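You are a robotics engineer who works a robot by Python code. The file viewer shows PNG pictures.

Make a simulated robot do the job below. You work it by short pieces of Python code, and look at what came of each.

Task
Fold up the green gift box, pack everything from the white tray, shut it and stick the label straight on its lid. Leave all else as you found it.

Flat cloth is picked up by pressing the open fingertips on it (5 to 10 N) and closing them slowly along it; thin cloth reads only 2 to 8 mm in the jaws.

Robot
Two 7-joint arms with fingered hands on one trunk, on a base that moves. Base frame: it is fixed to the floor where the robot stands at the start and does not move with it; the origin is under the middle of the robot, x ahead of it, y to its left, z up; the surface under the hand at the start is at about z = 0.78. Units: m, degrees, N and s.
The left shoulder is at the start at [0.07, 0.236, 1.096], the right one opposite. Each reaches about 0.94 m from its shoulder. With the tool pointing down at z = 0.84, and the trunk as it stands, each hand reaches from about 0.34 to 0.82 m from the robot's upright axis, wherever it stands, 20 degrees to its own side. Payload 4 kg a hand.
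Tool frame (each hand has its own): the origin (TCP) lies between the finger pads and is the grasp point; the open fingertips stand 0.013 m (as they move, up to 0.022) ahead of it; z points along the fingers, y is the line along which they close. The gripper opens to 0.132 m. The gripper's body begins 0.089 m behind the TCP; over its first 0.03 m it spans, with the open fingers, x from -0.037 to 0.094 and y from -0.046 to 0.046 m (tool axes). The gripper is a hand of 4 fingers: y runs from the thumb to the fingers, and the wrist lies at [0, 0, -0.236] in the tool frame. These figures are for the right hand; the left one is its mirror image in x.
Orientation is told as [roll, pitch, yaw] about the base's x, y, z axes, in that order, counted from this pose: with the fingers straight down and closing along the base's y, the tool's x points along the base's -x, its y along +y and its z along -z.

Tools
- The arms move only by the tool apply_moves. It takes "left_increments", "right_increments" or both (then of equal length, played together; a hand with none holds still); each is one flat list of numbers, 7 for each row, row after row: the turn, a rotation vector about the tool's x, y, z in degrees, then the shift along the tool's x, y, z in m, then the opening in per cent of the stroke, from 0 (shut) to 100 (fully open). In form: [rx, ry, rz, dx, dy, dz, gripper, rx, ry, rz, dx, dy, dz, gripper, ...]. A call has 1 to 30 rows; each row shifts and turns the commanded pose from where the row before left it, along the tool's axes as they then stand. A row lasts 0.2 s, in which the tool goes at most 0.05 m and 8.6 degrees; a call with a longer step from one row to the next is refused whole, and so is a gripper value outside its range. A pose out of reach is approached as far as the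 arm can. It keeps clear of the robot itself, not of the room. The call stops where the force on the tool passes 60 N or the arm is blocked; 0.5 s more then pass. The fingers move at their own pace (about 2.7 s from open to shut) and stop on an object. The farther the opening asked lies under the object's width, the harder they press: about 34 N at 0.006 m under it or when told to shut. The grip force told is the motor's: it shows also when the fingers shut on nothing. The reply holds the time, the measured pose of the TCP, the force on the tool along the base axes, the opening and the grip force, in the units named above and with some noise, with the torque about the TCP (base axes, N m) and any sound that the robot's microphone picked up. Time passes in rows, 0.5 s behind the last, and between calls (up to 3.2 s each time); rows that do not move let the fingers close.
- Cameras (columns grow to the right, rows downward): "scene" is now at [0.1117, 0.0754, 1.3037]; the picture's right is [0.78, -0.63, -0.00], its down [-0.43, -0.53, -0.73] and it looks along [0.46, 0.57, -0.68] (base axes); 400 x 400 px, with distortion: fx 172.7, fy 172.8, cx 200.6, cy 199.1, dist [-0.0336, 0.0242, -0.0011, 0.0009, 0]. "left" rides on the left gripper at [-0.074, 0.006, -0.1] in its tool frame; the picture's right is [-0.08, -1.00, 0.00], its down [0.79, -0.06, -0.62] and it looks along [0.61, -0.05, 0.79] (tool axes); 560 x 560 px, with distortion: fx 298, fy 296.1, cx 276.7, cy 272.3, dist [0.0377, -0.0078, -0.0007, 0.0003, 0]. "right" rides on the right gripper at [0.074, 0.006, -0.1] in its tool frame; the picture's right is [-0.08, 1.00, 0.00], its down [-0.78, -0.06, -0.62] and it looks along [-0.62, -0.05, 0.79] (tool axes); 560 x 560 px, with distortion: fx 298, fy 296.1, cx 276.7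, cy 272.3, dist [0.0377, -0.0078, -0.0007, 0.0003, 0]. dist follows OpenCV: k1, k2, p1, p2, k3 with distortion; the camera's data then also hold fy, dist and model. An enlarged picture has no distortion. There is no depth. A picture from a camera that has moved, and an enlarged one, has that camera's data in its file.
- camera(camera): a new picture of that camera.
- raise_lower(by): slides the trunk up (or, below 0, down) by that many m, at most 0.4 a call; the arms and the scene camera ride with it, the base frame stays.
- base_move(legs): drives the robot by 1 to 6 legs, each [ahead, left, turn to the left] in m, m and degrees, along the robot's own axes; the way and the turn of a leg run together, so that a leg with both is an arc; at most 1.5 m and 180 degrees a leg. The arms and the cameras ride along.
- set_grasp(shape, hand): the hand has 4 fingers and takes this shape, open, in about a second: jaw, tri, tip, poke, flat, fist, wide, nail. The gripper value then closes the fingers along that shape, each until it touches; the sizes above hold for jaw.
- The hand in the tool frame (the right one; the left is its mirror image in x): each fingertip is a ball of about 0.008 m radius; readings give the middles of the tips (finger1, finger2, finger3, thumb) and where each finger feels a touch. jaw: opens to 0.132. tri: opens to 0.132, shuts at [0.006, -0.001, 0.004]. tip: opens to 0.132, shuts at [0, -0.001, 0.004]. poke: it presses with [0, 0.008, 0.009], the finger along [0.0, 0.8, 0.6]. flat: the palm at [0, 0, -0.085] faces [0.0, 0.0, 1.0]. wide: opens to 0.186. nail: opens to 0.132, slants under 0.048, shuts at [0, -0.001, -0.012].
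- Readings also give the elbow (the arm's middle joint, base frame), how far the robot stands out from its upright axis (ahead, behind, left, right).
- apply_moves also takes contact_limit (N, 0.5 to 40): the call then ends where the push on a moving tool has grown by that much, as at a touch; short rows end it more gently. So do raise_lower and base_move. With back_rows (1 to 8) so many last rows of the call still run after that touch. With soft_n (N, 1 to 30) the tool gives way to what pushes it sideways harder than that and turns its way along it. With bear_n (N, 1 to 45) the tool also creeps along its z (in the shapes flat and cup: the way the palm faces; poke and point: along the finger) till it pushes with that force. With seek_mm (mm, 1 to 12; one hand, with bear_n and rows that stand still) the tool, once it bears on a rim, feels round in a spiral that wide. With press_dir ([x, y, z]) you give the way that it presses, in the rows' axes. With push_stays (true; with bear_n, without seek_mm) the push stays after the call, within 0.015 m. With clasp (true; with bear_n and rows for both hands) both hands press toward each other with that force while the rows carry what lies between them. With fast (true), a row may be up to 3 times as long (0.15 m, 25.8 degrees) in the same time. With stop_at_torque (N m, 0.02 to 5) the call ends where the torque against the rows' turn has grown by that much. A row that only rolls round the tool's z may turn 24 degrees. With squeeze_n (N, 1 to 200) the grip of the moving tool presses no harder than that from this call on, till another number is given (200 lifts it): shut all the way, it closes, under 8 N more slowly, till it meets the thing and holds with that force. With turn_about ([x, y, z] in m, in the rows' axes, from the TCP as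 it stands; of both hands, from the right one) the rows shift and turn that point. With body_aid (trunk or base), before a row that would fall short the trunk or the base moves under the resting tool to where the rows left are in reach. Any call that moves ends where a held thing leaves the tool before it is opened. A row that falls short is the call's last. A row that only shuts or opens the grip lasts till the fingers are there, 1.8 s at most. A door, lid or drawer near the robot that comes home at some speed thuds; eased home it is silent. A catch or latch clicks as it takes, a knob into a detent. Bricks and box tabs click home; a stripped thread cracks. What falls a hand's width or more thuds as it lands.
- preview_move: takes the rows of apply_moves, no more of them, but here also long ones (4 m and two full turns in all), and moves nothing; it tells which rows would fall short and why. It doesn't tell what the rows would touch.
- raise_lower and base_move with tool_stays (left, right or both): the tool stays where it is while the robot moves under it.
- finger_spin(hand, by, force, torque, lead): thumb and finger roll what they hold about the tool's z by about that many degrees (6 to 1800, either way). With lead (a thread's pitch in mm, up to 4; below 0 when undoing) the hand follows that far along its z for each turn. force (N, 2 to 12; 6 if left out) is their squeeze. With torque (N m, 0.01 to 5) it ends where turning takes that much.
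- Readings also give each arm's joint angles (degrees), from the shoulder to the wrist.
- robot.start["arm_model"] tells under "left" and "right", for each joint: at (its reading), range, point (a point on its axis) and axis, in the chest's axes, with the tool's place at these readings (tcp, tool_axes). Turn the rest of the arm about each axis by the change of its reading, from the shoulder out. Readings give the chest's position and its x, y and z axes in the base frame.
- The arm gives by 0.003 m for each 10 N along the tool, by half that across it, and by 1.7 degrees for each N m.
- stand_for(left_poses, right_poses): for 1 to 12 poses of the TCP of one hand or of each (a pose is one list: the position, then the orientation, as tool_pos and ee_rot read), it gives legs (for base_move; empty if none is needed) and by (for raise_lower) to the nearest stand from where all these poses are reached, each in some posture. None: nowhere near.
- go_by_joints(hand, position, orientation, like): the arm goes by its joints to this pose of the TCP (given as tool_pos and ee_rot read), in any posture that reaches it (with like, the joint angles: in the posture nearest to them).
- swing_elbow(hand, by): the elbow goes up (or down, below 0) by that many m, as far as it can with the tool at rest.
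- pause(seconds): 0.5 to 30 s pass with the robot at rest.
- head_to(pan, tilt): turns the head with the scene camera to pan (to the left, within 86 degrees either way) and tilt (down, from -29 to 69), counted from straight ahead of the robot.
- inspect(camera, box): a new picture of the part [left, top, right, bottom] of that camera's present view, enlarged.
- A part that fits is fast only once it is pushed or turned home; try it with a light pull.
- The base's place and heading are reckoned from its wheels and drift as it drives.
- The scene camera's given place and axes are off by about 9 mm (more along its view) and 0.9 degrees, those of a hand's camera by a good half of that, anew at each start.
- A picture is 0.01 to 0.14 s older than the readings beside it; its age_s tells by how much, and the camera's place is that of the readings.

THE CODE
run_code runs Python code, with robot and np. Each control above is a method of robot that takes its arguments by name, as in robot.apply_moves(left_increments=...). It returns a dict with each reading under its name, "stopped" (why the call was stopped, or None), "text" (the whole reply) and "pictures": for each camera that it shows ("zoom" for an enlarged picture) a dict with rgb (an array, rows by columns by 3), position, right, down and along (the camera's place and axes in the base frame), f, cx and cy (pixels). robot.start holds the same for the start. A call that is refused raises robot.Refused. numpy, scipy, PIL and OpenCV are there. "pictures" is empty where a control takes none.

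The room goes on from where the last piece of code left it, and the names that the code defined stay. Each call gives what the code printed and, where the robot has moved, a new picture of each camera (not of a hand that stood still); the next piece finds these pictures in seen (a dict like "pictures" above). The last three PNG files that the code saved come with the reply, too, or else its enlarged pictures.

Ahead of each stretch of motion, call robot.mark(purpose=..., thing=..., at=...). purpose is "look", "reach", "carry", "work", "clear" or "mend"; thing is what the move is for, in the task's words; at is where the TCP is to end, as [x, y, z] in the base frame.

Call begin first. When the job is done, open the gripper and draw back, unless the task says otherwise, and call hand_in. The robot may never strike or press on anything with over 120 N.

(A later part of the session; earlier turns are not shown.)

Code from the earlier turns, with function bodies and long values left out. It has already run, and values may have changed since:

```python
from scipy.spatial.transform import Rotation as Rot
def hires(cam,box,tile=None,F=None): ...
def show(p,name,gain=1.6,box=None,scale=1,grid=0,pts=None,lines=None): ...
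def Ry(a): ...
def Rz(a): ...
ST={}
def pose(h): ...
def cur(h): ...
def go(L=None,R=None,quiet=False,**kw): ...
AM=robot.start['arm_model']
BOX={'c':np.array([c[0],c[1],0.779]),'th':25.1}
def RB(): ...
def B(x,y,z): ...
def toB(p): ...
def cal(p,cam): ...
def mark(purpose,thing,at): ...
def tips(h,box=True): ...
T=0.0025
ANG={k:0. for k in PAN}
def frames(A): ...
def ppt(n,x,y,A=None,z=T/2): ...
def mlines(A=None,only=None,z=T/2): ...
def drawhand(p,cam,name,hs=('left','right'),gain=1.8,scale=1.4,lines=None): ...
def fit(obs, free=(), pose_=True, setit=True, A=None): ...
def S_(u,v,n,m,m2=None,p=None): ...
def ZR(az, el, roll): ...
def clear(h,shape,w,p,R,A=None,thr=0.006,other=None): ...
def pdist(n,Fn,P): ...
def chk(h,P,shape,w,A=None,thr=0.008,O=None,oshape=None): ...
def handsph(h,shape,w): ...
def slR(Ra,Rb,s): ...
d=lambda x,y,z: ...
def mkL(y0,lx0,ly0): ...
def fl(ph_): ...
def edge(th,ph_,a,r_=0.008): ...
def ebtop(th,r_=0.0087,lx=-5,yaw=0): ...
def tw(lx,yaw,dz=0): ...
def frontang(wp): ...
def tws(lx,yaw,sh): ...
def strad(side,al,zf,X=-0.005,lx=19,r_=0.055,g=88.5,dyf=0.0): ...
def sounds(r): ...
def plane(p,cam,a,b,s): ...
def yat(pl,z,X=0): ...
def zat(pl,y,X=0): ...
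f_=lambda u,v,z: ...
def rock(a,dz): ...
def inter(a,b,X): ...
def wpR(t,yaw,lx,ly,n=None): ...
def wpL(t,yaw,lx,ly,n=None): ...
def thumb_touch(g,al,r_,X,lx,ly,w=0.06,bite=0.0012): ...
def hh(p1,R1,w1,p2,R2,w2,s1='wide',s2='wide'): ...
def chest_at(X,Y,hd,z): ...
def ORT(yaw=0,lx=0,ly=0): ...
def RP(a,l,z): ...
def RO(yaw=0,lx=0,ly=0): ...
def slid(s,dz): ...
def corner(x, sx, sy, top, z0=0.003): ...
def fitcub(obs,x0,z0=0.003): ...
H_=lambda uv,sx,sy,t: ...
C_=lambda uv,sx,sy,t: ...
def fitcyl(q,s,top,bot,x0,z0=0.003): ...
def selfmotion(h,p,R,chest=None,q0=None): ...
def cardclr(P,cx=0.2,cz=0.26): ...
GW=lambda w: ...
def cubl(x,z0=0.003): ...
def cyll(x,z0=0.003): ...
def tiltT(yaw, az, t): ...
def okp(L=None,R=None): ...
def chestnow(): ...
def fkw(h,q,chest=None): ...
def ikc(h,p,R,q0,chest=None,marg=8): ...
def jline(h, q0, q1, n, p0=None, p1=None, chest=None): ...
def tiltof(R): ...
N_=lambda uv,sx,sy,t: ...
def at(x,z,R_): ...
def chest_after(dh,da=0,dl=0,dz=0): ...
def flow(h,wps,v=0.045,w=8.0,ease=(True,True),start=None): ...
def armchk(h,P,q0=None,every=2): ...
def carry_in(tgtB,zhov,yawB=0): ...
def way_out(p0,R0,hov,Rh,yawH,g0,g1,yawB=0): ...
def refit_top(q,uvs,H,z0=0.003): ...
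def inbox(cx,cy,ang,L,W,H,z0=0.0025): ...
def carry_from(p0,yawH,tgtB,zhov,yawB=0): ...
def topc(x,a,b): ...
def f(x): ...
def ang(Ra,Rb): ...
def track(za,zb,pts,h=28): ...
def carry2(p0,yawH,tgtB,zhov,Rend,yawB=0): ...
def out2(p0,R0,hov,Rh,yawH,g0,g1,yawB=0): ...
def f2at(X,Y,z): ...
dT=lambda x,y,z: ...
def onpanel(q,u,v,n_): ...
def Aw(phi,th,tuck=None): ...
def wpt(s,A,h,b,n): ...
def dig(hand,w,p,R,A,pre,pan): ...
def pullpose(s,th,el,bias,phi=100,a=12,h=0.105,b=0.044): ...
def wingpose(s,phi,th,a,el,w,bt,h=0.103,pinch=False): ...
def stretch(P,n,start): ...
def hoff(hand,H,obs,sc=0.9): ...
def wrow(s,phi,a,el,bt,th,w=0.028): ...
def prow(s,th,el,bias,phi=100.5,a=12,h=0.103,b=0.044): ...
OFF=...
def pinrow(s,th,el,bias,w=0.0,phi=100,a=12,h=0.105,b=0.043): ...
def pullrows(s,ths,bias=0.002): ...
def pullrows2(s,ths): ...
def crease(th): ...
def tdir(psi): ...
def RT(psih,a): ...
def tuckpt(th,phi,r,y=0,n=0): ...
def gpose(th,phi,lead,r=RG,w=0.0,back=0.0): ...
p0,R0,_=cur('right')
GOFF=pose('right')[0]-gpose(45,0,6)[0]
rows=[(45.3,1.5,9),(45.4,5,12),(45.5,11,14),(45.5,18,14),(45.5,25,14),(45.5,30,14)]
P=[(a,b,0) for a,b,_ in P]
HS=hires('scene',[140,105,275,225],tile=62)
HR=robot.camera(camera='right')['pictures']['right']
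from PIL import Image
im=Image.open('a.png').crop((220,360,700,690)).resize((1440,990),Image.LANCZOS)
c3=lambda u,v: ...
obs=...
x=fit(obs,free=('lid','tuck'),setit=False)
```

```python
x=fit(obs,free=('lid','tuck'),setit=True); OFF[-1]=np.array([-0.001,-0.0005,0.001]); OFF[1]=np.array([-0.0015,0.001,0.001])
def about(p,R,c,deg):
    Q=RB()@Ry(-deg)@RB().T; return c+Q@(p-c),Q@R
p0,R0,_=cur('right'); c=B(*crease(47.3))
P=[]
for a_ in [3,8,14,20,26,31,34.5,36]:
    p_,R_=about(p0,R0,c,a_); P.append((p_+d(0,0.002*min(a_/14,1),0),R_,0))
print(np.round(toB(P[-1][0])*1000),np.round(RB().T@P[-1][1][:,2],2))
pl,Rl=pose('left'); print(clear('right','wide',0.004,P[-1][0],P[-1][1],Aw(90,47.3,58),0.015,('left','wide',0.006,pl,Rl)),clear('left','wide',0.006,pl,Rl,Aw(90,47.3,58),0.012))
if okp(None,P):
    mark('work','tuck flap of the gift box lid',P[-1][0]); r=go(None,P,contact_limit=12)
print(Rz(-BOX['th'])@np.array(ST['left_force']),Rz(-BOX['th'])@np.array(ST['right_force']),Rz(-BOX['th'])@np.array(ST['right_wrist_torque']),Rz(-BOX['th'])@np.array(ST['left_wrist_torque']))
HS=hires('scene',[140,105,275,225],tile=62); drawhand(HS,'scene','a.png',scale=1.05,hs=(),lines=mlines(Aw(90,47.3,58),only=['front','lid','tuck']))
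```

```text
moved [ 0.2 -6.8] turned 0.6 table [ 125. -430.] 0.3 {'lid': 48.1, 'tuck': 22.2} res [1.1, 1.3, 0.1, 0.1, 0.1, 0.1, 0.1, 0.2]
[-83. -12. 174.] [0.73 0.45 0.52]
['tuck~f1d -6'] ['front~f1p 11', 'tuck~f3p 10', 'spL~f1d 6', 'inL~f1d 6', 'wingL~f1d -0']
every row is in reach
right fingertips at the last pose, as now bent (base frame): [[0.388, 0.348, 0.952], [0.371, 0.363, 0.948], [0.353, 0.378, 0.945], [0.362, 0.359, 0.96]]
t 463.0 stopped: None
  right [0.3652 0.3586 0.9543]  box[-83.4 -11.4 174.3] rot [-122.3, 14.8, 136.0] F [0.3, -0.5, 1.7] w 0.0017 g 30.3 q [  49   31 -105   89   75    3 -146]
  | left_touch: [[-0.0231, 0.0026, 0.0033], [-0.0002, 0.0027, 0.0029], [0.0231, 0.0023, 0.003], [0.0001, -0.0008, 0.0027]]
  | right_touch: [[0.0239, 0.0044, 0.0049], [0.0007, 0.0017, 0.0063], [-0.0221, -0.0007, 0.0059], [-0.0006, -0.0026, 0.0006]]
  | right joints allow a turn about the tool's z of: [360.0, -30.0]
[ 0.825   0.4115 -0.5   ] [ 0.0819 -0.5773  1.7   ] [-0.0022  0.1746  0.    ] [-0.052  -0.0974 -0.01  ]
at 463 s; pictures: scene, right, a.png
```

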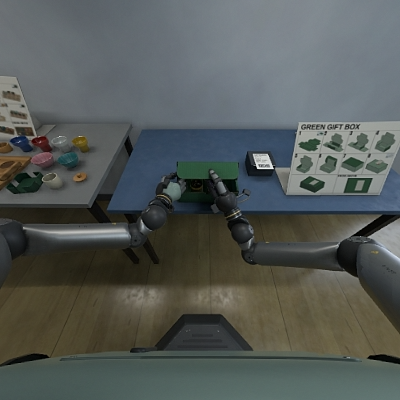

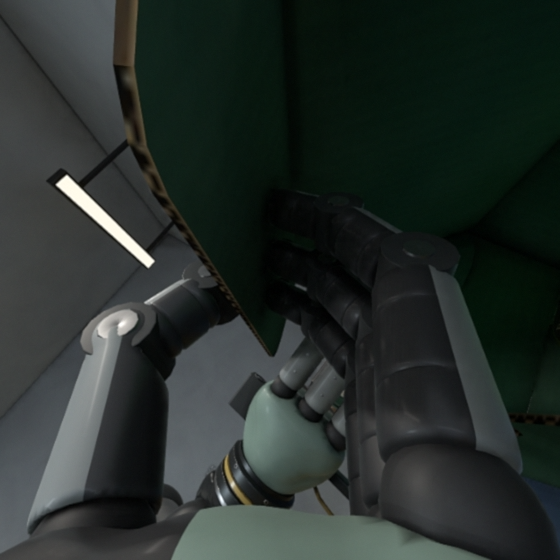

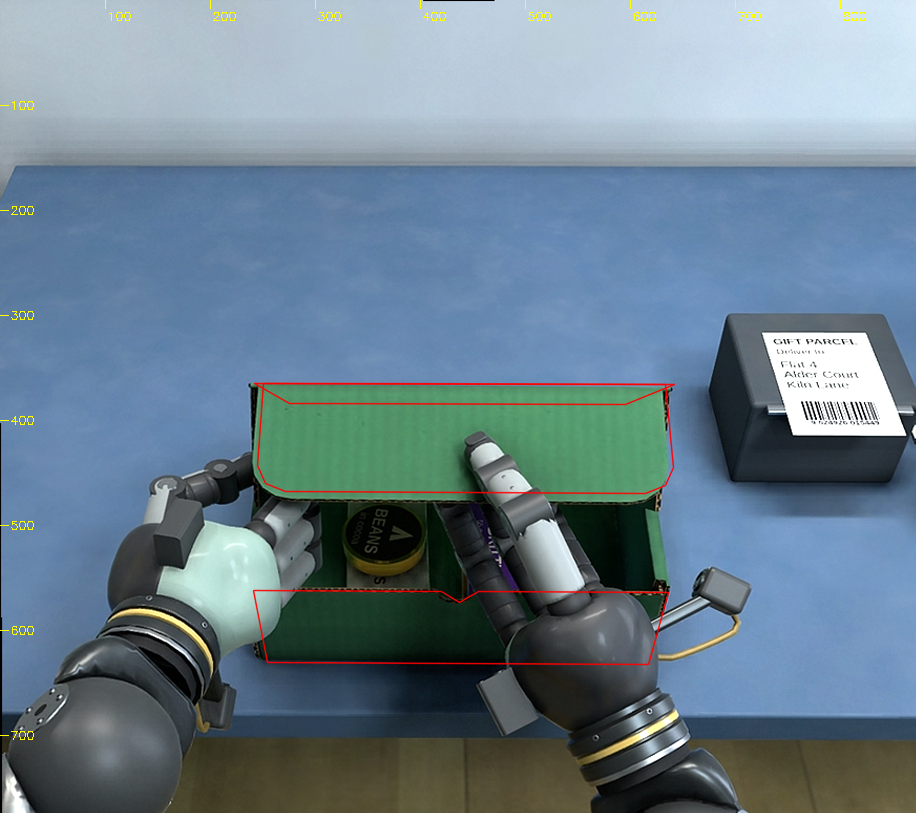

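```python
drawhand(HS,'scene','a.png',scale=1.05,hs=())
im=Image.open('a.png').crop((220,360,700,690)).resize((1440,990),Image.LANCZOS); im.save('b.png')
print(np.round(tips('right')*1000,1)); print(np.round(tips('left')*1000,1))
```

```text
[[-66.8 -29.7 174.2]
 [-75.9  -9.6 170. ]
 [-85.9  11.  167.4]
 [-86.3 -10.1 182.3]]
[[-29.8 110.3  93.5]
 [-25.8 109.2 116.2]
 [-23.5 107.8 139. ]
 [-26.2 124.6 116.7]]
at 463 s; pictures: a.png, b.png
```

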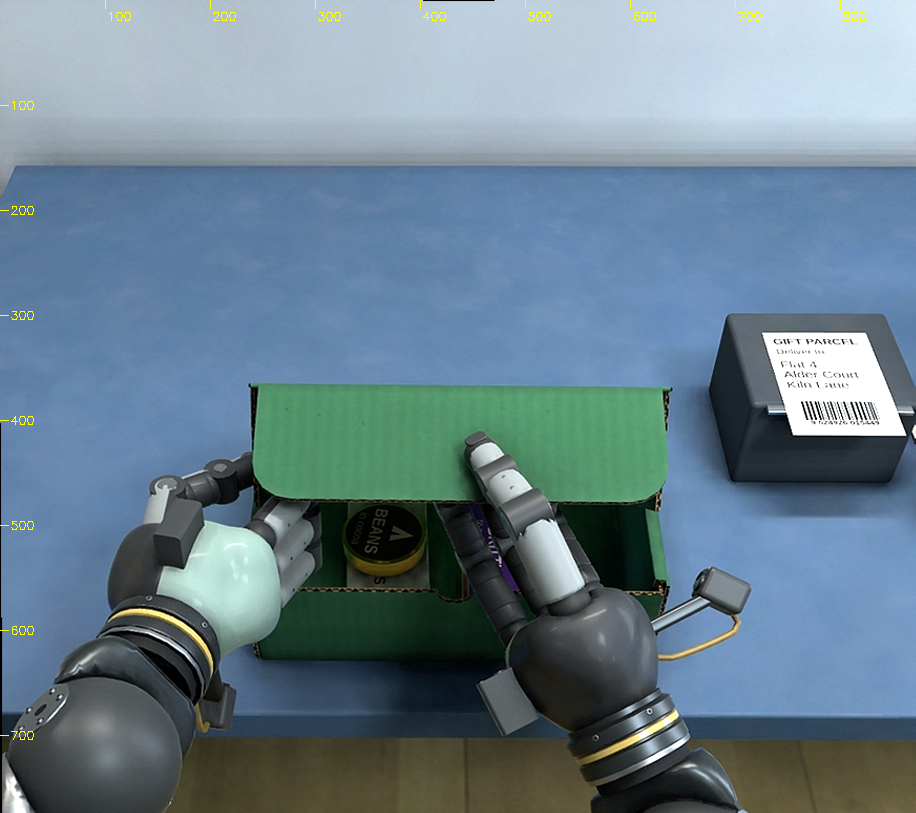

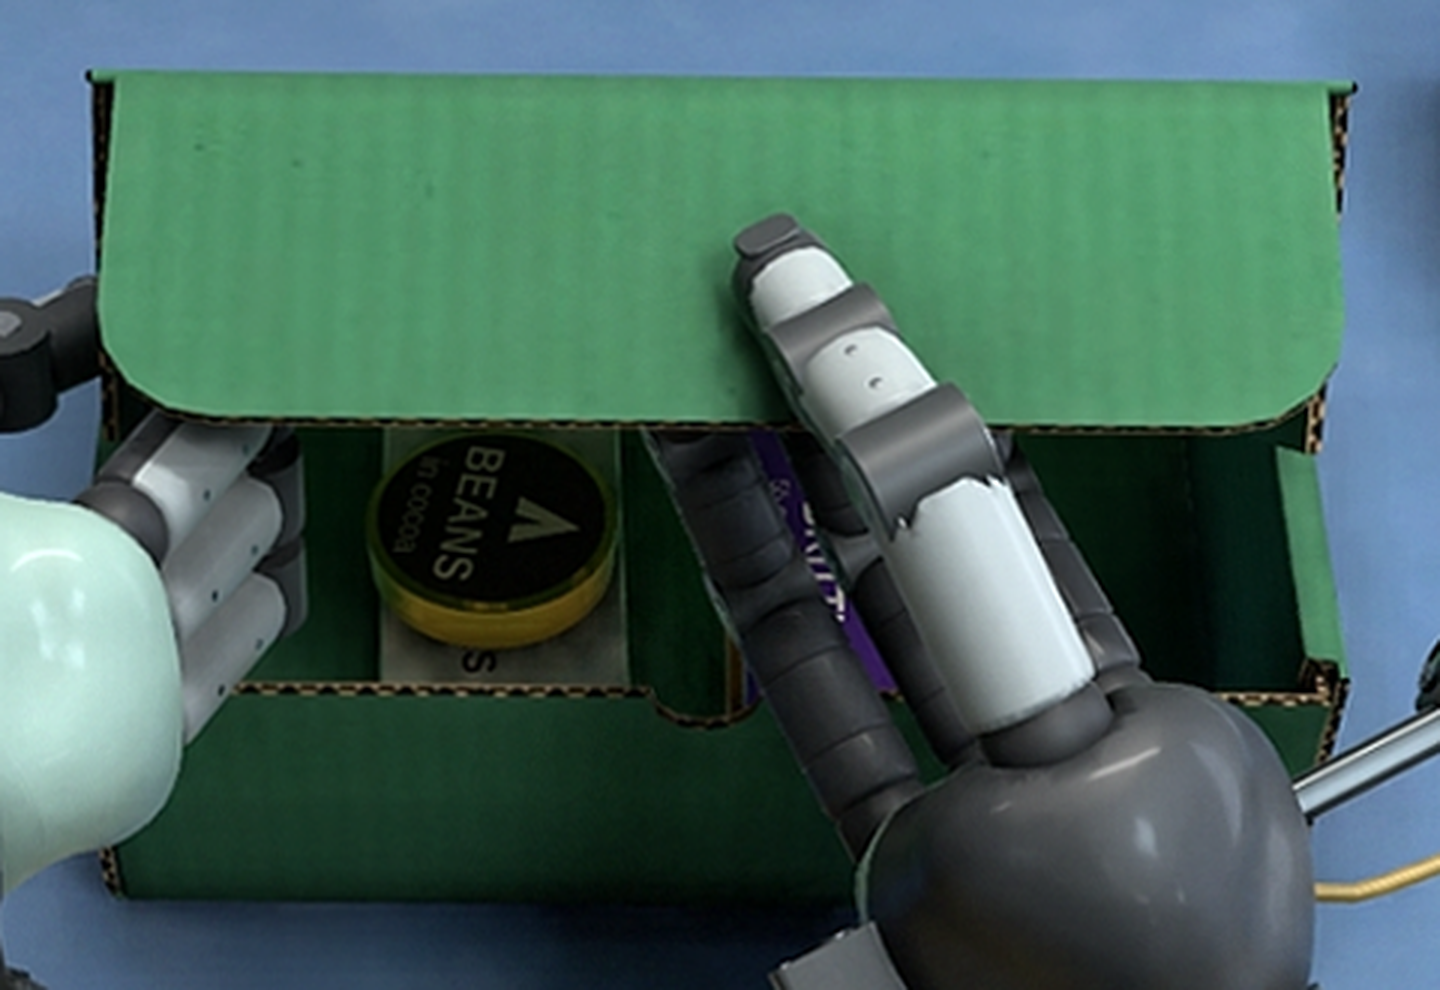

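```python
ANG.update(Aw(90,47,60)); k=1.05
obs=[S_(*c3(89,72),'lid',(0.321,0.1175,0)),S_(*c3(1354,85),'lid',(0.321,-0.1175,0)),
 S_(*c3(400,418),'tuck',(0.391,0.09,0),(0.391,-0.09,0)),S_(*c3(1150,424),'tuck',(0.391,0.09,0),(0.391,-0.09,0)),
 S_(*c3(400,683),'front',(-0.16,0.1,T),(-0.16,-0.1,T)),S_(*c3(1250,692),'front',(-0.16,0.1,T),(-0.16,-0.1,T)),S_(*c3(706,718),'front',(-0.149,0,T)),
 S_(*c3(300,899),'floor',(-0.0845,0.1,0.001),(-0.0845,-0.1,0.001)),S_(*c3(750,903),'floor',(-0.0845,0.1,0.001),(-0.0845,-0.1,0.001))]
x=fit(obs,free=('lid','tuck'),setit=True); TH0=x[3]-90+ANG['back']; PH0=x[4]; print(TH0,PH0)
tp=tips('right'); t_,n_=tdir(TH0+PH0); c=crease(TH0)
for a_ in tp: print('r %.1f n %.1f y %.1f'%((a_-c)@t_*1000,(a_-c)@n_*1000,a_[1]*1000))
def lidpt(th,rho,y,n=0): return ppt('lid',0.16+rho,y,Aw(90,th),z=0)+tdir(th)[1]*n
def lpose(th,R_,rho,y,n=0.0,w=0.0):
    nm,C,rad=handsph('left','wide',w); nn=RB()@tdir(th)[1]; idx=[i for i,a in enumerate(nm) if a.endswith('d')]
    hgt=(C[idx]@R_.T)@nn-rad[idx]; j=idx[int(np.argmin(hgt))]
    return B(*lidpt(th,rho,y,n))+nn*rad[j]-R_@C[j],nm[j],j
pl,Rl=pose('left'); ql=np.array(ST['left_joint angles']); rg=np.array(AM['left']['range'])
res=[]
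for az in(-50,-65,-80):
  for el in(35,45,55):
    for ro in(-30,0,30,60,90):
        R_=ZR(az,el,ro); o=[];m=1e9;js=set();q=ql;mg=999
        for th in(47,66,91):
            p_,nm_,j=lpose(th,R_,0.06,0.075); js.add((nm_,j))
            nm,C,rad=handsph('left','wide',0); Pb=((p_+C@R_.T)-BOX['c'])@RB(); F=frames(Aw(90,th,90))
            far=np.linalg.norm(C-C[j],axis=1)>0.035
            m=min(m,min((pdist(n,F[n],Pb[far])-rad[far]).min() for n in('lid','tuck','outL','spL','back')),(Pb[:,2]-rad).min())
            q,e=ikc('left',p_,R_,q); mg=min(mg,np.minimum(q-rg[:,0],rg[:,1]-q).min()-e*10)
        res.append((az,el,ro,round(m*1000),round(mg),round(np.degrees(Rot.from_matrix(Rl.T@R_).magnitude())),js))
for a_ in res:
    if a_[3]>4 and a_[4]>5: print(a_)
```

```text
moved [1.6 1.6] turned -0.6 table [ 127. -428.] -0.3 {'lid': 49.2, 'tuck': 60.4} res [0.6, 0.7, 0.2, 0.2, 0.8, 0.4, 0.4, 0.4, 1.0]
48.636637668722344 60.41514482138126
r 33.1 n 1.1 y -32.0
r 43.3 n 0.1 y -12.0
r 53.8 n 1.0 y 8.5
r 49.2 n 15.1 y -12.6
(-50, 45, -30, 5, 42, 51, {('f1d', 0)})
(-50, 55, -30, 9, 23, 57, {('f1d', 0)})
(-50, 55, 0, 7, 33, 60, {('f1d', 0), ('f1d', 2)})
(-65, 45, -30, 6, 42, 59, {('f1d', 0)})
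(-65, 45, 0, 5, 40, 64, {('f1d', 0), ('f1d', 2)})
(-65, 55, -30, 9, 23, 64, {('f1d', 0)})
(-65, 55, 0, 10, 33, 70, {('f1d', 0), ('f1d', 2)})
(-65, 55, 30, 8, 34, 86, {('f1d', 0), ('f1d', 2)})
(-80, 35, -30, 8, 24, 68, {('f1d', 0), ('f1d', 2)})
(-80, 35, 0, 5, 34, 73, {('f1d', 0), ('f1d', 2)})
(-80, 45, -30, 9, 30, 69, {('f1d', 0)})
(-80, 45, 0, 9, 30, 77, {('f1d', 0), ('f1d', 2)})
(-80, 45, 30, 6, 28, 92, {('f1d', 0), ('f1d', 2)})
(-80, 55, -30, 9, 20, 72, {('f1d', 0)})
(-80, 55, 0, 13, 17, 81, {('f1d', 0), ('f1d', 2)})
at 463 s; pictures: none, as the robot has not moved
```

```python
HR=robot.camera(camera='right')['pictures']['right']; HL=robot.camera(camera='left')['pictures']['left']
L_=mlines(ANG,only=['front','back','lid','tuck','wingL','outL','outR','spL'])
show(cal(HR,'right'),'a.png',2.2,scale=1.6,lines=L_); show(cal(HL,'left'),'b.png',2.2,scale=1.6,lines=L_)
```

```text
Traceback (most recent call last):
  File "code287", line 3, in <module>
    show(cal(HR,'right'),'a.png',2.2,scale=1.6,lines=L_); show(cal(HL,'left'),'b.png',2.2,scale=1.6,lines=L_)
    ~~~~^^^^^^^^^^^^^^^^^^^^^^^^^^^^^^^^^^^^^^^^^^^^^^^^
  File "code10", line 42, in show
    for a,b_ in zip(uv[:-1],uv[1:]): cv2.line(im,tx(*a),tx(*b_),(255,0,0),1,cv2.LINE_AA)
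                                     ~~~~~~~~^^^^^^^^^^^^^^^^^^^^^^^^^^^^^^^^^^^^^^^^^^^
cv2.error: OpenCV(4.12.0) :-1: error: (-5:Bad argument) in function 'line'
> Overload resolution failed:
>  - Can't parse 'pt2'. Sequence item with index 0 has a wrong type
>  - Can't parse 'pt2'. Sequence item with index 0 has a wrong type
at 463 s; pictures: none, as the robot has not moved
```

```python
def vis(p,cam,L_):
    q=cal(p,cam); out=[]
    for l in L_:
        l=np.array(l)
        for a_,b_ in zip(l[:-1],l[1:]):
            S=a_+(b_-a_)*np.linspace(0,1,30)[:,None]; D=S-np.array(q['position']); zc=D@np.array(q['along']); ok=(zc>0.02)&(np.abs(D@np.array(q['right']))<1.05*zc)&(np.abs(D@np.array(q['down']))<1.05*zc)
            if ok.sum()>1: out.append(S[ok])
    return out
show(cal(HR,'right'),'a.png',2.2,scale=1.6,lines=vis(HR,'right',L_)); show(cal(HL,'left'),'b.png',2.2,scale=1.6,lines=vis(HL,'left',L_))
```

```text
at 463 s; pictures: a.png, b.png
```

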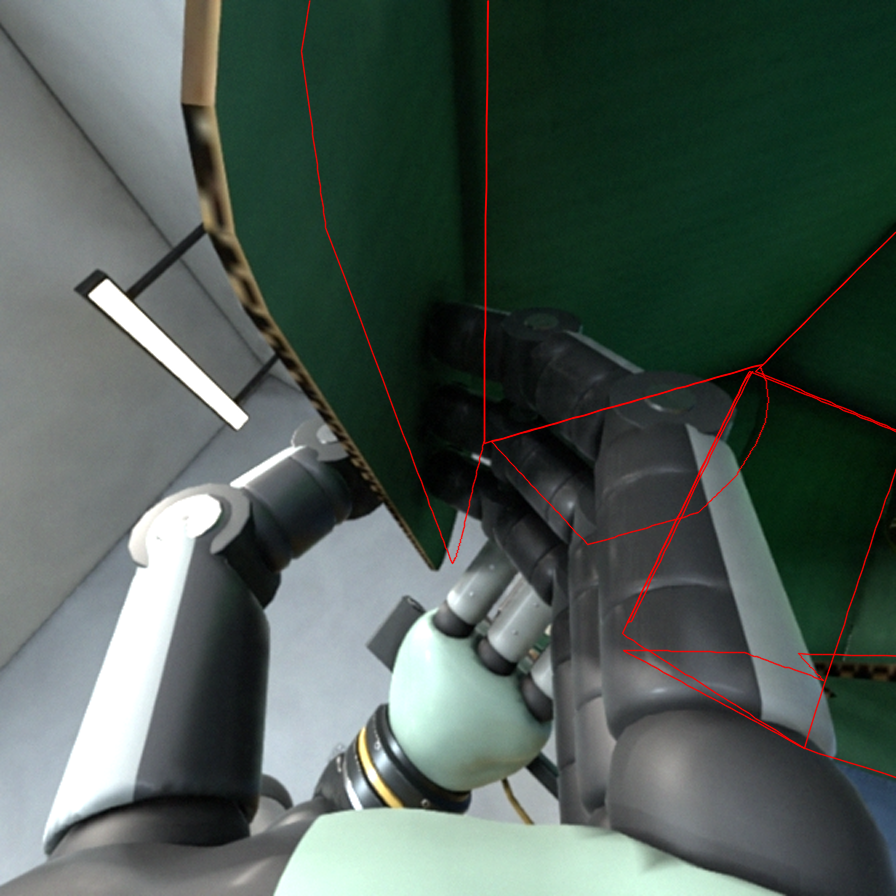

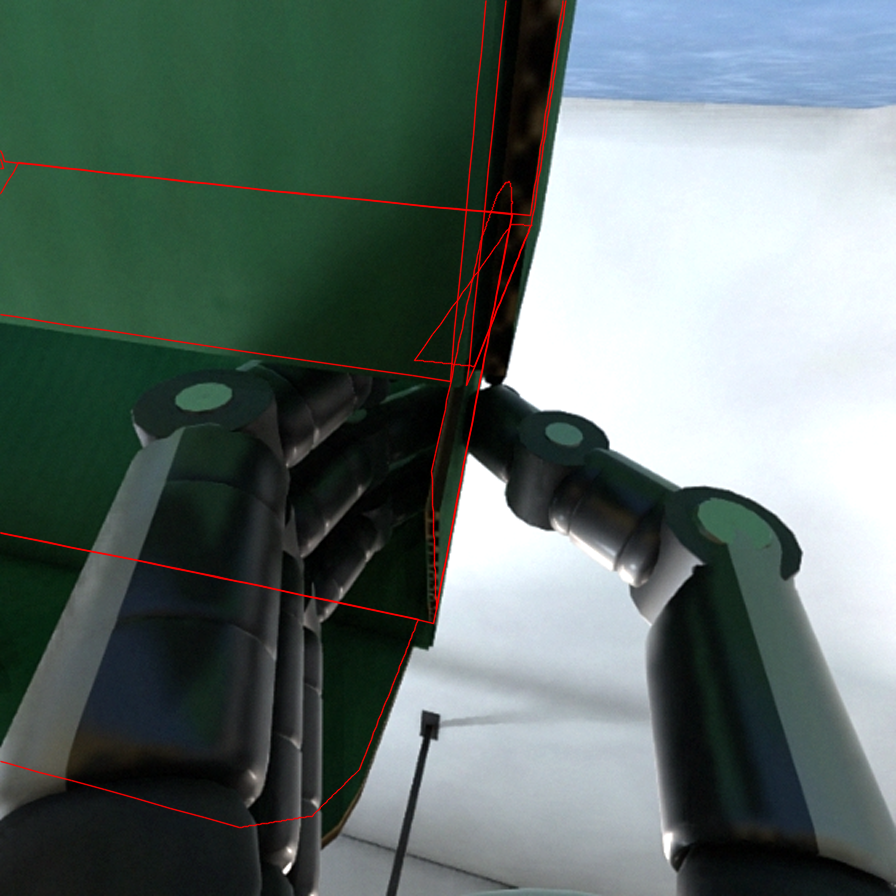

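```python
res=[]
for rho,y in((0.06,0.02),(0.075,0.02)):
 for az in(-60,-75,-90,-105):
  for el in(45,55,65):
    for ro in(-90,-60,-30,0,30,60,90,120):
        R_=ZR(az,el,ro); m=1e9;js=set();q=ql;mg=999
        nm,C,rad=handsph('left','wide',0)
        for th in(47,66,91):
            p_,nm_,j=lpose(th,R_,rho,y); js.add((nm_,j))
            Pb=((p_+C@R_.T)-BOX['c'])@RB(); F=frames(Aw(90,th,90))
            far=np.linalg.norm(C-C[j],axis=1)>0.035
            m=min(m,min((pdist(n,F[n],Pb[far])-rad[far]).min() for n in('lid','tuck','outL','spL','back')),(Pb[:,2]-rad).min())
        if m<0.006: continue
        for th in(47,91):
            p_,nm_,j=lpose(th,R_,rho,y); q,e=ikc('left',p_,R_,q); mg=min(mg,np.minimum(q-rg[:,0],rg[:,1]-q).min()-e*10)
        res.append((rho,az,el,ro,round(m*1000),round(mg),round(np.degrees(Rot.from_matrix(Rl.T@R_).magnitude())),js,np.round(q).astype(int).tolist()))
for a_ in res:
    if a_[5]>5: print(a_)
```

```text
(0.06, -60, 55, 30, 6, 32, 82, {('f1d', 0), ('f1d', 2)}, [95, 16, -108, 64, -41, 17, -33])
(0.06, -60, 55, 120, 7, 16, 153, {('f3d', 20)}, [104, 12, -131, 63, -21, 27, -108])
(0.06, -60, 65, -60, 10, 6, 71, {('thd', 30), ('f1d', 0)}, [62, -11, 8, 40, -78, -81, -8])
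(0.06, -60, 65, 0, 13, 17, 74, {('f1d', 0), ('f1d', 2)}, [100, 4, -122, 50, -43, 30, 1])
(0.06, -60, 65, 30, 9, 18, 89, {('f1d', 0), ('f1d', 2)}, [99, 5, -116, 53, -48, 26, -32])
(0.06, -60, 65, 120, 9, 15, 158, {('f3d', 20)}, [102, 3, -129, 51, -36, 34, -113])
(0.06, -75, 45, 0, 8, 32, 72, {('f1d', 0), ('f1d', 2)}, [90, 18, -105, 55, -37, 33, -23])
(0.06, -75, 45, 120, 9, 15, 156, {('f3d', 20)}, [98, 15, -131, 57, -7, 39, -119])
(0.06, -75, 55, 0, 12, 23, 78, {('f1d', 0), ('f1d', 2)}, [97, 10, -117, 50, -37, 37, -16])
(0.06, -75, 55, 120, 12, 15, 162, {('f3d', 20)}, [100, 8, -131, 51, -21, 42, -123])
(0.06, -75, 65, -60, 13, 7, 74, {('thd', 30), ('f1d', 0)}, [102, 4, -130, 52, -35, 40, 53])
(0.06, -75, 65, -30, 9, 7, 74, {('f1d', 0)}, [99, -1, -131, 38, -38, 47, 19])
(0.06, -75, 65, 120, 9, 8, 168, {('f3d', 20)}, [99, -1, -131, 39, -37, 47, -131])
(0.06, -90, 45, 120, 16, 13, 165, {('f3d', 22), ('f3d', 20)}, [93, 6, -131, 38, -8, 59, -129])
(0.075, -60, 55, -60, 7, 16, 68, {('thd', 30), ('f1d', 0)}, [76, 19, -70, 65, -64, -6, 37])
(0.075, -60, 55, 30, 6, 34, 82, {('f1d', 0), ('f1d', 2)}, [97, 18, -110, 70, -39, 15, -30])
(0.075, -60, 55, 120, 7, 16, 153, {('f3d', 20)}, [105, 14, -131, 68, -20, 24, -107])
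(0.075, -60, 65, -60, 10, 16, 71, {('thd', 30), ('f1d', 0)}, [90, 12, -93, 57, -63, 8, 46])
(0.075, -60, 65, -30, 9, 24, 67, {('f1d', 0)}, [96, 8, -110, 52, -53, 22, 22])
(0.075, -60, 65, 0, 13, 19, 74, {('f1d', 0), ('f1d', 2)}, [97, 8, -109, 53, -53, 21, -7])
(0.075, -60, 65, 30, 9, 19, 89, {('f1d', 0), ('f1d', 2)}, [93, 9, -100, 54, -59, 14, -41])
(0.075, -60, 65, 120, 9, 15, 158, {('f3d', 20)}, [104, 6, -130, 58, -34, 31, -110])
(0.075, -75, 45, 0, 8, 35, 72, {('f1d', 0), ('f1d', 2)}, [88, 21, -98, 60, -41, 28, -26])
(0.075, -75, 45, 120, 9, 15, 156, {('f3d', 20)}, [100, 17, -131, 62, -7, 36, -119])
(0.075, -75, 55, -60, 8, 26, 72, {('thd', 30), ('f1d', 0)}, [90, 17, -99, 59, -52, 23, 33])
(0.075, -75, 55, 0, 12, 26, 78, {('f1d', 0), ('f1d', 2)}, [95, 13, -110, 55, -43, 31, -20])
(0.075, -75, 55, 120, 12, 15, 162, {('f3d', 20)}, [102, 11, -131, 58, -20, 39, -121])
(0.075, -75, 65, -60, 13, 15, 74, {('thd', 30), ('f1d', 0)}, [100, 8, -120, 56, -45, 33, 46])
(0.075, -75, 65, -30, 9, 15, 74, {('f1d', 0)}, [100, 3, -125, 45, -42, 41, 16])
(0.075, -75, 65, 0, 15, 11, 83, {('f1d', 0), ('f1d', 2)}, [102, 3, -127, 50, -39, 40, -9])
(0.075, -75, 65, 120, 9, 14, 168, {('f3d', 20)}, [101, 3, -128, 47, -39, 41, -131])
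(0.075, -90, 45, -30, 8, 17, 77, {('f1d', 0)}, [94, 10, -128, 43, -13, 57, 15])
(0.075, -90, 45, 0, 12, 16, 85, {('f1d', 0), ('f1d', 2)}, [96, 11, -130, 49, -10, 54, -11])
(0.075, -90, 45, 120, 16, 15, 165, {('f3d', 22), ('f3d', 20)}, [96, 10, -131, 47, -8, 54, -129])
(0.075, -90, 55, -90, 8, 9, 86, {('thd', 30), ('f1d', 0)}, [93, 7, -113, 41, -50, 46, 49])
(0.075, -90, 55, -60, 13, 8, 78, {('thd', 30), ('f1d', 0)}, [96, 9, -118, 47, -42, 46, 27])
(0.075, -90, 55, -30, 9, 11, 79, {('f1d', 0)}, [97, 4, -130, 40, -27, 56, 9])
(0.075, -90, 55, 0, 16, 9, 89, {('f1d', 0), ('f1d', 2)}, [99, 6, -130, 46, -25, 53, -18])
(0.075, -90, 55, 120, 12, 12, 172, {('f3d', 20)}, [97, 4, -131, 41, -26, 55, -139])
at 463 s; pictures: none, as the robot has not moved
```

```python
RLp=ZR(-66,57,-10); RHO=0.068; YL=0.022
pl,Rl,_=cur('left'); zz=Rl[:,2]
pe,nm_,j=lpose(48.6,RLp,RHO,YL,n=0.012); print(np.round(toB(pe)*1000),nm_,j)
wv=0.018
W=[(pl-zz*0.052+d(0,0,0.002),Rl,GW(wv)),(B(-0.084,0.152,0.130),slR(Rl,RLp,0.12),GW(0.012)),(B(-0.045,0.172,0.162),slR(Rl,RLp,0.45),GW(0.004)),(B(0.025,0.135,0.178),slR(Rl,RLp,0.85),0),(pe+d(0.012,0.035,0.02),RLp,0),(pe,RLp,0)]
PL=[(pl,Rl,GW(wv))]+flow('left',W,v=0.032,w=8,start=(pl,Rl,GW(wv)))
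pr,Rr,_=cur('right'); sh=d(0.0060,0,-0.0056)
PR=[(pr+sh*np.clip((i-3)/5,0,1),Rr,0) for i in range(len(PL))]
print(len(PL))
for A_ in(Aw(90,48.6,60.4),Aw(90,46,60.4)):
    chk('left',PL,'wide',lambda i,b:b[2]/100*0.186,A_,0.012,O=PR,oshape=('right','wide',0.003)); print()
print(okp(PL,PR))
```

```text
[ 77.  13. 145.] f1d 2
17
left 0 ['front~f1p 11', 'tuck~f3p 1', 'wingL~f1d 7']
left 1 ['tuck~f3p 2', 'wingL~f2d 6']
left 2 ['tuck~f3m 1']
left 3 ['tuck~f3m 8']
left 16 ['lid~f1m 11']

left 0 ['front~f1p 11', 'tuck~f3p 10', 'wingL~thd 8']
left 1 ['tuck~f3p 10', 'wingL~f2d 6']
left 2 ['tuck~f3m 10']
left 8 ['lid~f3m 10', 'wingL~f3m 11']
left 9 ['lid~f2m 10', 'wingL~f2m 9']
left 10 ['lid~f1m 12', 'wingL~f1m 11']
left 11 ['lid~f1m 11']
left 16 ['lid~f1m 8']

every row is in reach
left fingertips at the last pose, as now bent (base frame): [[0.486, 0.448, 0.91], [0.502, 0.437, 0.922], [0.519, 0.426, 0.934], [0.51, 0.451, 0.923]]
right fingertips at the last pose, as now bent (base frame): [[0.393, 0.351, 0.947], [0.376, 0.365, 0.943], [0.359, 0.381, 0.939], [0.367, 0.361, 0.955]]
True
at 463 s; pictures: scene
```

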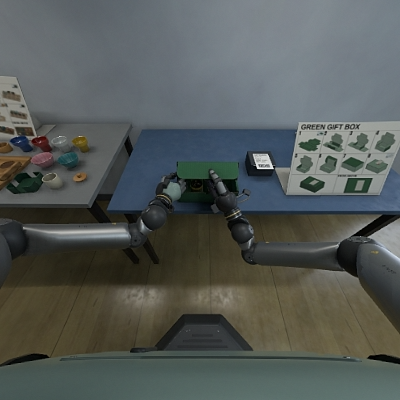

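```python
mark('reach','top of the gift box lid',PL[-1][0])
r=go(PL,PR)
print(Rz(-BOX['th'])@np.array(ST['left_force']),Rz(-BOX['th'])@np.array(ST['right_force']),Rz(-BOX['th'])@np.array(ST['right_wrist_torque']))
HS=hires('scene',[140,105,275,225],tile=62); drawhand(HS,'scene','a.png',scale=1.05,hs=(),lines=mlines(ANG,only=['front','lid','tuck']))
HR=robot.camera(camera='right')['pictures']['right']; HL=robot.camera(camera='left')['pictures']['left']
L_=mlines(ANG,only=['front','back','lid','tuck','wingL','outL','outR','spL'])
show(cal(HR,'right'),'c.png',2.2,scale=1.3,lines=vis(HR,'right',L_)); show(cal(HL,'left'),'b.png',1.3,scale=1.3,lines=vis(HL,'left',L_))
```

```text
t 468.5 stopped: None
  left [0.5065 0.4466 0.924 ]  box[ 79.3  13.9 144. ] rot [6.5, 32.3, 148.4] F [-0.6, 0.3, 0.2] w 0.0001 g 11.7 q [  97    3 -112   35  -50   36   -8]
  right [0.3707 0.3599 0.9486]  box[-79.3 -14.8 168.6] rot [-122.6, 14.8, 136.0] F [-0.8, -1.8, 1.0] w 0.0024 g 29.8 q [  44   31  -97   88   70    8 -146]
  | right_touch: [[0.0237, 0.0039, 0.0055], [0.0003, 0.0015, 0.0066], [-0.022, -0.0003, 0.0062], [-0.0016, -0.0015, 0.0011]]
  | left joints allow a turn about the tool's z of: [200.0, -190.0]
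  | right joints allow a turn about the tool's z of: [360.0, -30.0]
[-0.4414  0.5052  0.2   ] [-1.4229 -1.3621  1.    ] [0.0498 0.1741 0.06  ]
at 468 s; pictures: scene, right, left, a.png, c.png, b.png
```

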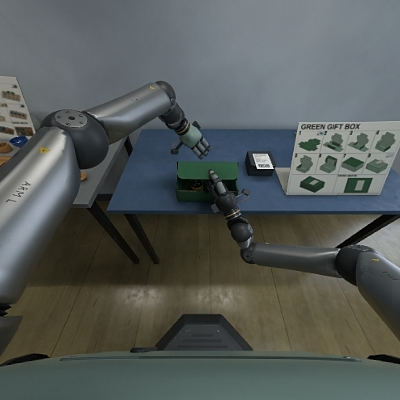

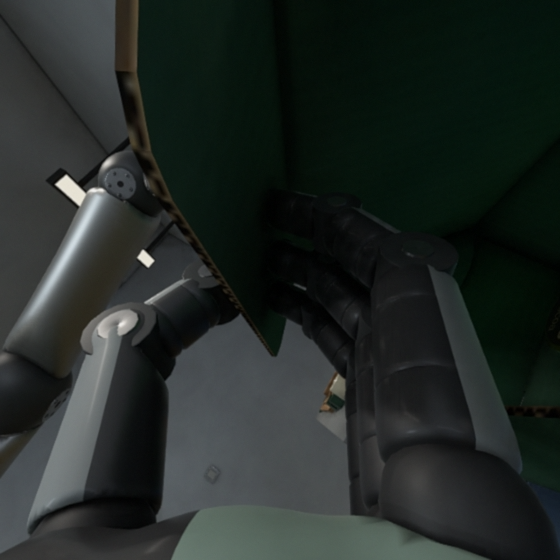

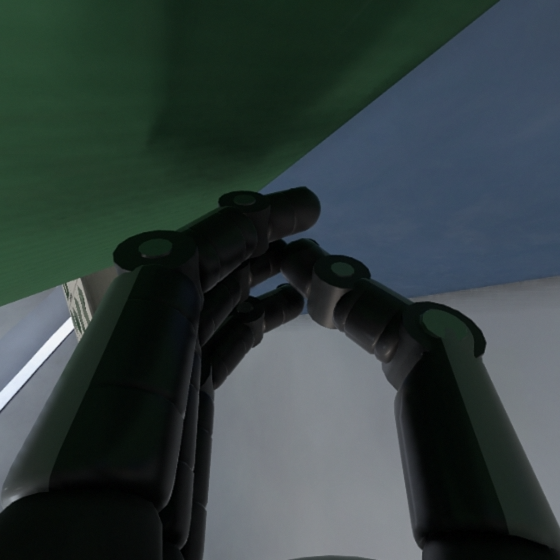

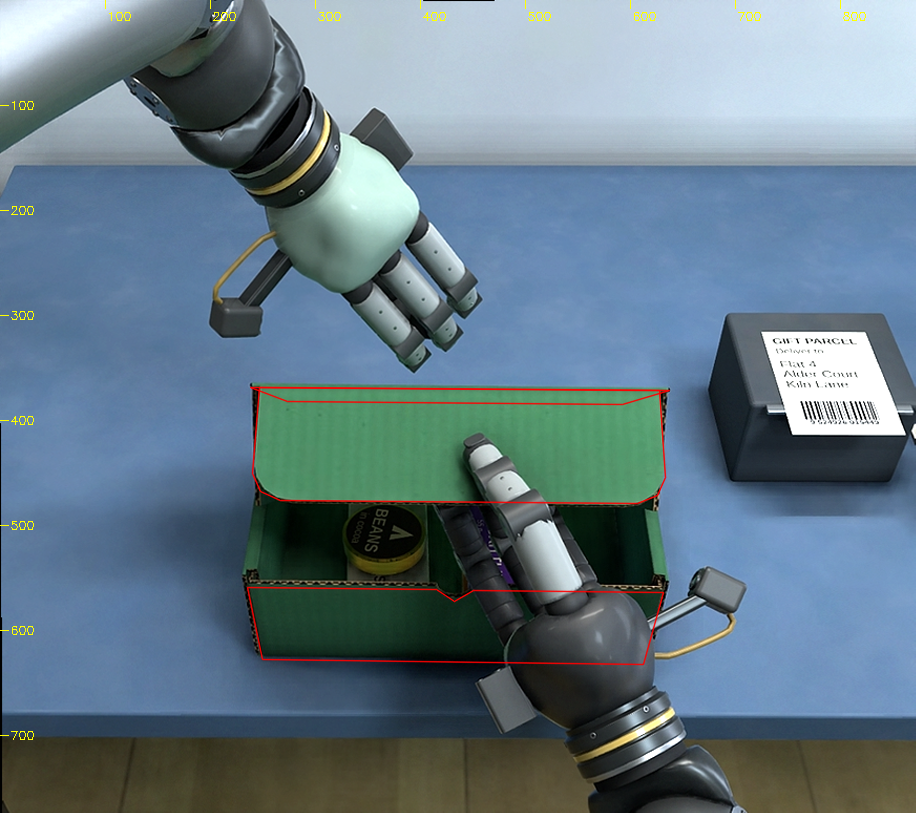

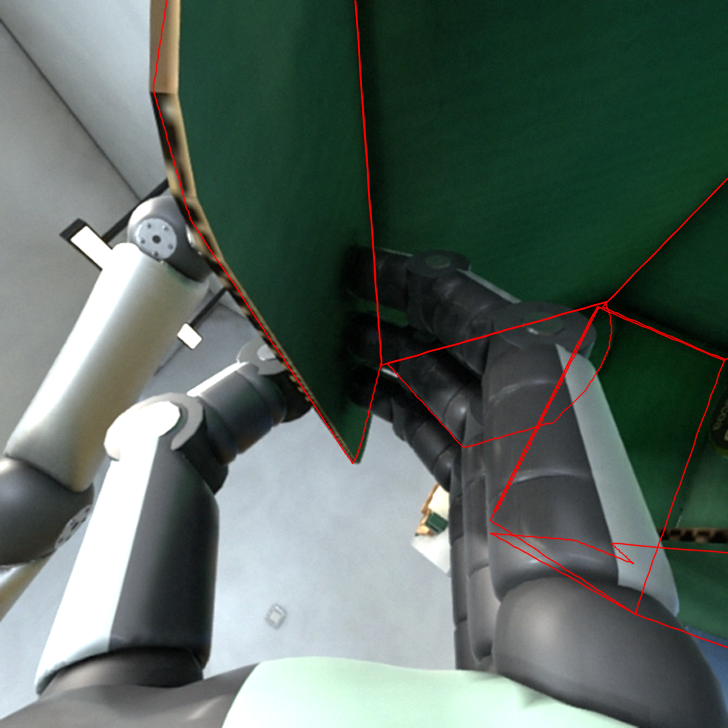

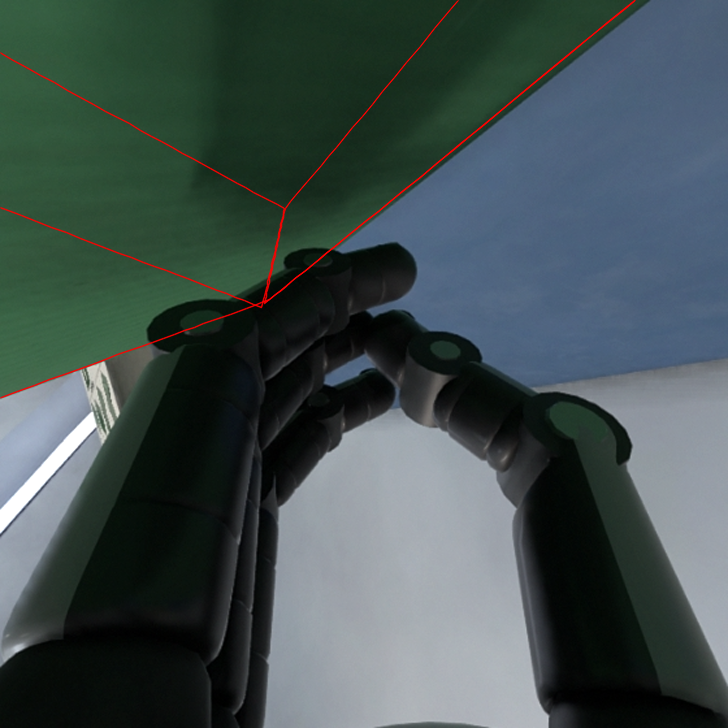

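```python
drawhand(HS,'scene','a.png',scale=1.05,hs=())
im=Image.open('a.png').crop((220,360,700,690)).resize((1440,990),Image.LANCZOS); im.save('b.png')
print(np.round(tips('left')*1000,1), ST['left_fingertips'])
```

```text
[[ 69.6  29.  129.2]
 [ 74.4   6.4 139.4]
 [ 90.9  -2.7 154.2]
 [ 83.8  14.7 142.3]] [[-0.0231, -0.0014, 0.0028], [0.0002, 0.0077, 0.0065], [0.0226, 0.0001, 0.0022], [0.0008, -0.0044, 0.002]]
at 468 s; pictures: a.png, b.png
```

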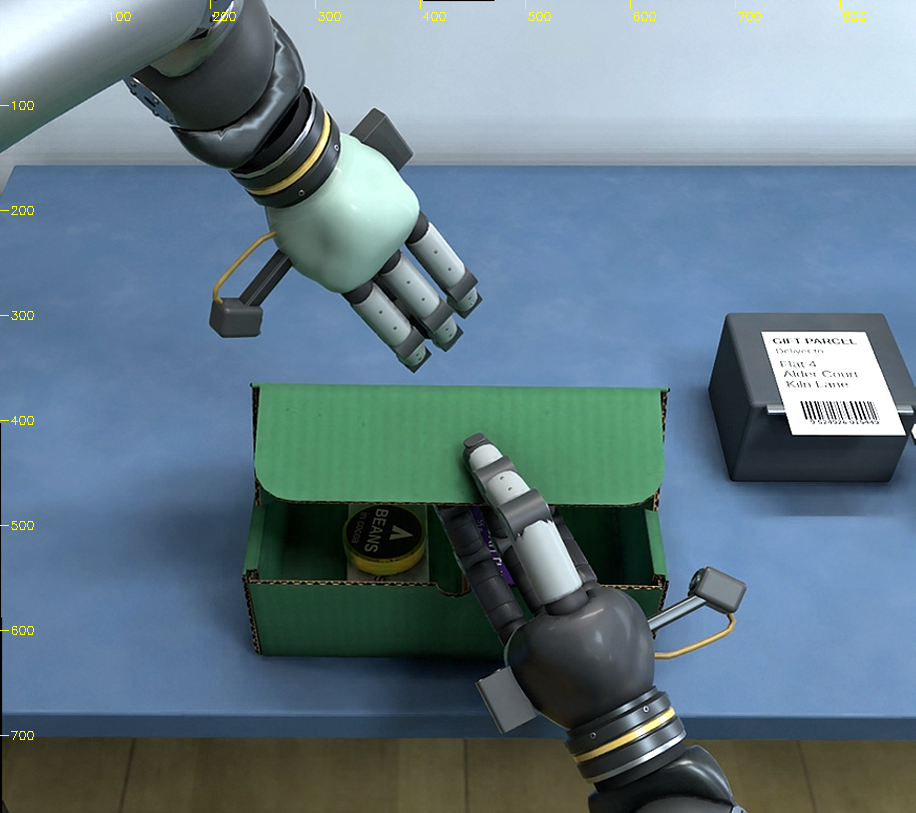

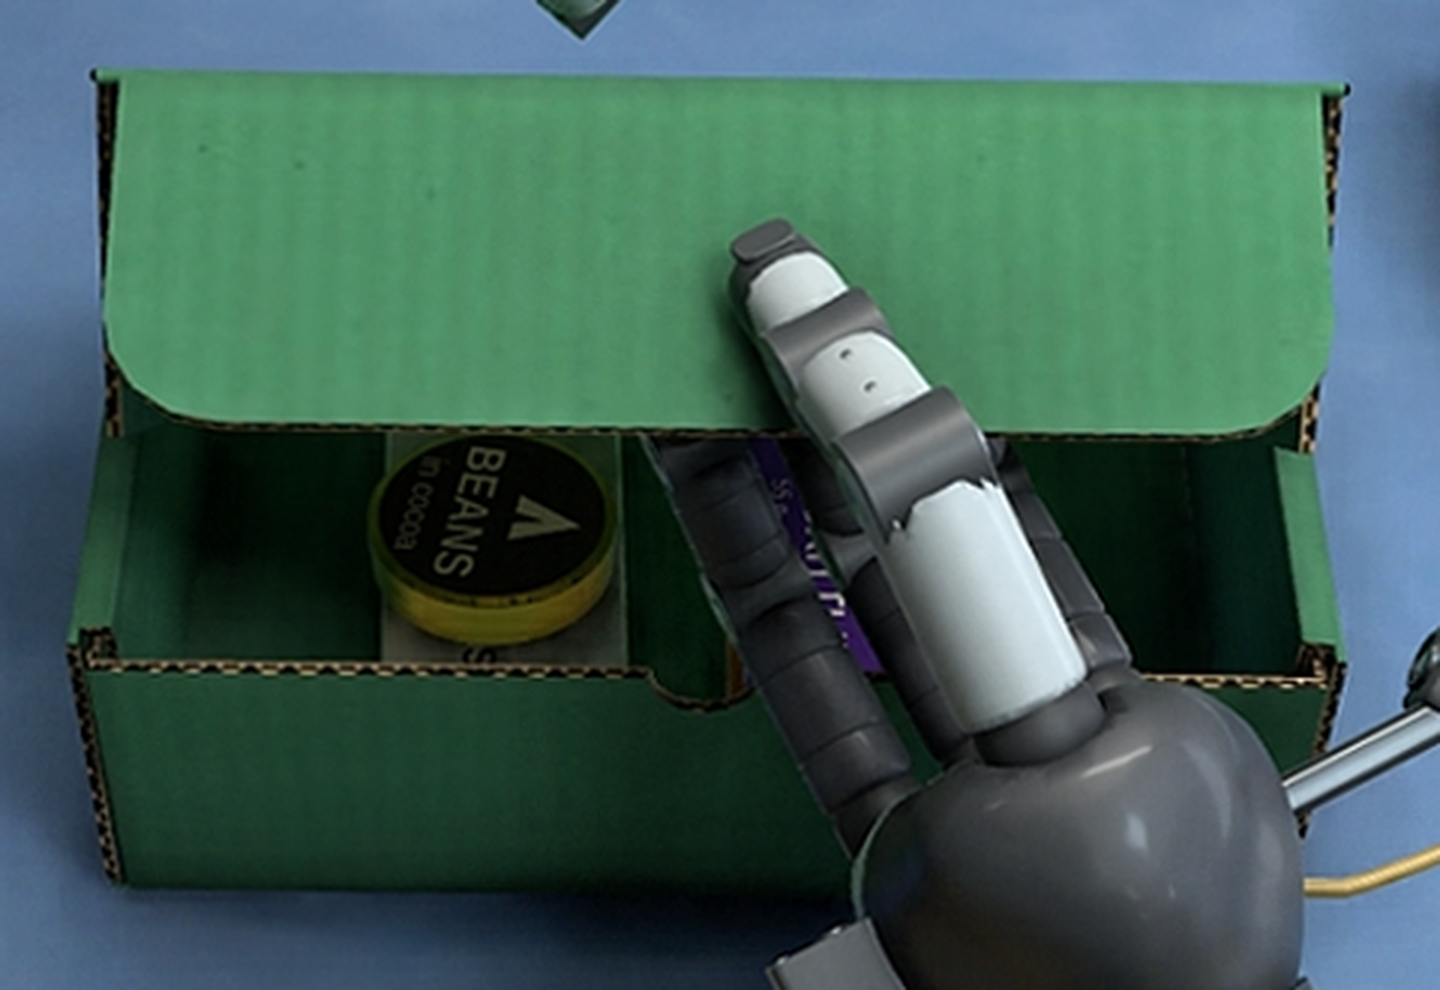

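```python
k=1.05
obs=[S_(*c3(93,72),'lid',(0.321,0.1175,0)),S_(*c3(1347,87),'lid',(0.321,-0.1175,0)),
 S_(*c3(400,424),'tuck',(0.391,0.09,0),(0.391,-0.09,0)),S_(*c3(1150,433),'tuck',(0.391,0.09,0),(0.391,-0.09,0)),
 S_(*c3(200,660),'front',(-0.16,0.1,T),(-0.16,-0.1,T)),S_(*c3(1250,675),'front',(-0.16,0.1,T),(-0.16,-0.1,T)),S_(*c3(703,702),'front',(-0.149,0,T)),
 S_(*c3(200,886),'floor',(-0.0845,0.1,0.001),(-0.0845,-0.1,0.001)),S_(*c3(750,893),'floor',(-0.0845,0.1,0.001),(-0.0845,-0.1,0.001))]
x=fit(obs,free=('lid','tuck'),setit=True); TH0=x[3]-90+ANG['back']; PH0=x[4]; print(TH0,PH0)
tp=tips('right'); t_,n_=tdir(TH0+PH0); c=crease(TH0)
for a_ in tp: print('r %.1f n %.1f y %.1f'%((a_-c)@t_*1000,(a_-c)@n_*1000,a_[1]*1000))
t_,n_=tdir(TH0); c=lidpt(TH0,0,0)
for a_ in tips('left'): print('rho %.1f n %.1f y %.1f'%((a_-c)@t_*1000,(a_-c)@n_*1000,a_[1]*1000))
print(ST['right_fingertips'])
```

```text
moved [ 4.2 -0.6] turned -0.1 table [ 131. -429.] -0.4 {'lid': 50.2, 'tuck': 61.8} res [1.3, 1.2, 0.0, 0.0, 0.1, 0.1, 0.2, 0.3, 0.0]
49.617084065953584 61.84213870140682
r 31.5 n -1.3 y -33.0
r 41.6 n -2.5 y -12.5
r 52.1 n -1.2 y 8.0
r 46.9 n 12.6 y -13.1
rho 48.0 n 25.6 y 29.8
rho 50.9 n 36.5 y 7.2
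rho 47.9 n 58.6 y -1.9
rho 45.6 n 44.9 y 15.5
[[0.023, 0.0086, 0.0034], [0.0001, 0.0078, 0.004], [-0.0227, 0.0044, 0.0049], [-0.0003, -0.0082, 0.0026]]
at 468 s; pictures: none, as the robot has not moved
```

```python
pl,Rl,_=cur('left'); t_,n_=tdir(TH0); nW=RB()@n_; tW=RB()@t_
PL=[(pl-nW*a_+tW*min(a_,0.008),Rl,0) for a_ in np.r_[0.004,0.008,0.011,0.0135,0.016,0.018,0.020,0.022]]
if okp(PL,None):
    mark('work','lid of the green gift box',PL[-2][0]); r=go(PL,None,contact_limit=2.5)
c=lidpt(TH0,0,0)
for a_ in tips('left'): print('rho %.1f n %.1f y %.1f'%((a_-c)@t_*1000,(a_-c)@n_*1000,a_[1]*1000))
print(Rz(-BOX['th'])@np.array(ST['left_force']),Rz(-BOX['th'])@np.array(ST['right_force']),Rz(-BOX['th'])@np.array(ST['right_wrist_torque']))
HS=hires('scene',[140,105,275,225],tile=62); drawhand(HS,'scene','a.png',scale=1.05,hs=(),lines=mlines(ANG,only=['front','lid','tuck']))
```

```text
every row is in reach
left fingertips at the last pose, as now bent (base frame): [[0.472, 0.448, 0.899], [0.485, 0.429, 0.909], [0.504, 0.427, 0.924], [0.49, 0.441, 0.911]]
t 470.3 stopped: stopped in row 6 (left hand): the force on the tool changed by as much as was asked; the commanded pose now lies on the row's line, as far along as the tool got
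  left [0.4898 0.439  0.9193]  box[ 56.7  14.  139.3] rot [6.5, 32.3, 148.4] F [0.6, 0.5, 0.5] w 0.0001 g 12.1 q [  97    8 -107   45  -51   30   -7]
  | left_touch: [[-0.0299, 0.0214, -0.006], -, -, -]
  | right_touch: [[0.0247, 0.0035, 0.0051], [0.001, 0.0029, 0.0063], [-0.0225, -0.0001, 0.0063], [-0.0015, -0.0019, 0.0012]]
  | left joints allow a turn about the tool's z of: [200.0, -230.0]
  | stopped in row 6 (left hand): the force on the tool changed by as much as was asked; the commanded pose now lies on the row's line, as far along as the tool got
rho 58.0 n 10.4 y 28.9
rho 61.8 n 21.1 y 6.4
rho 58.8 n 43.1 y -2.6
rho 56.5 n 29.4 y 14.8
[0.7442 0.2369 0.5   ] [-1.941  -1.5851  0.    ] [0.0322 0.1057 0.    ]
at 470 s; pictures: scene, left, a.png
```

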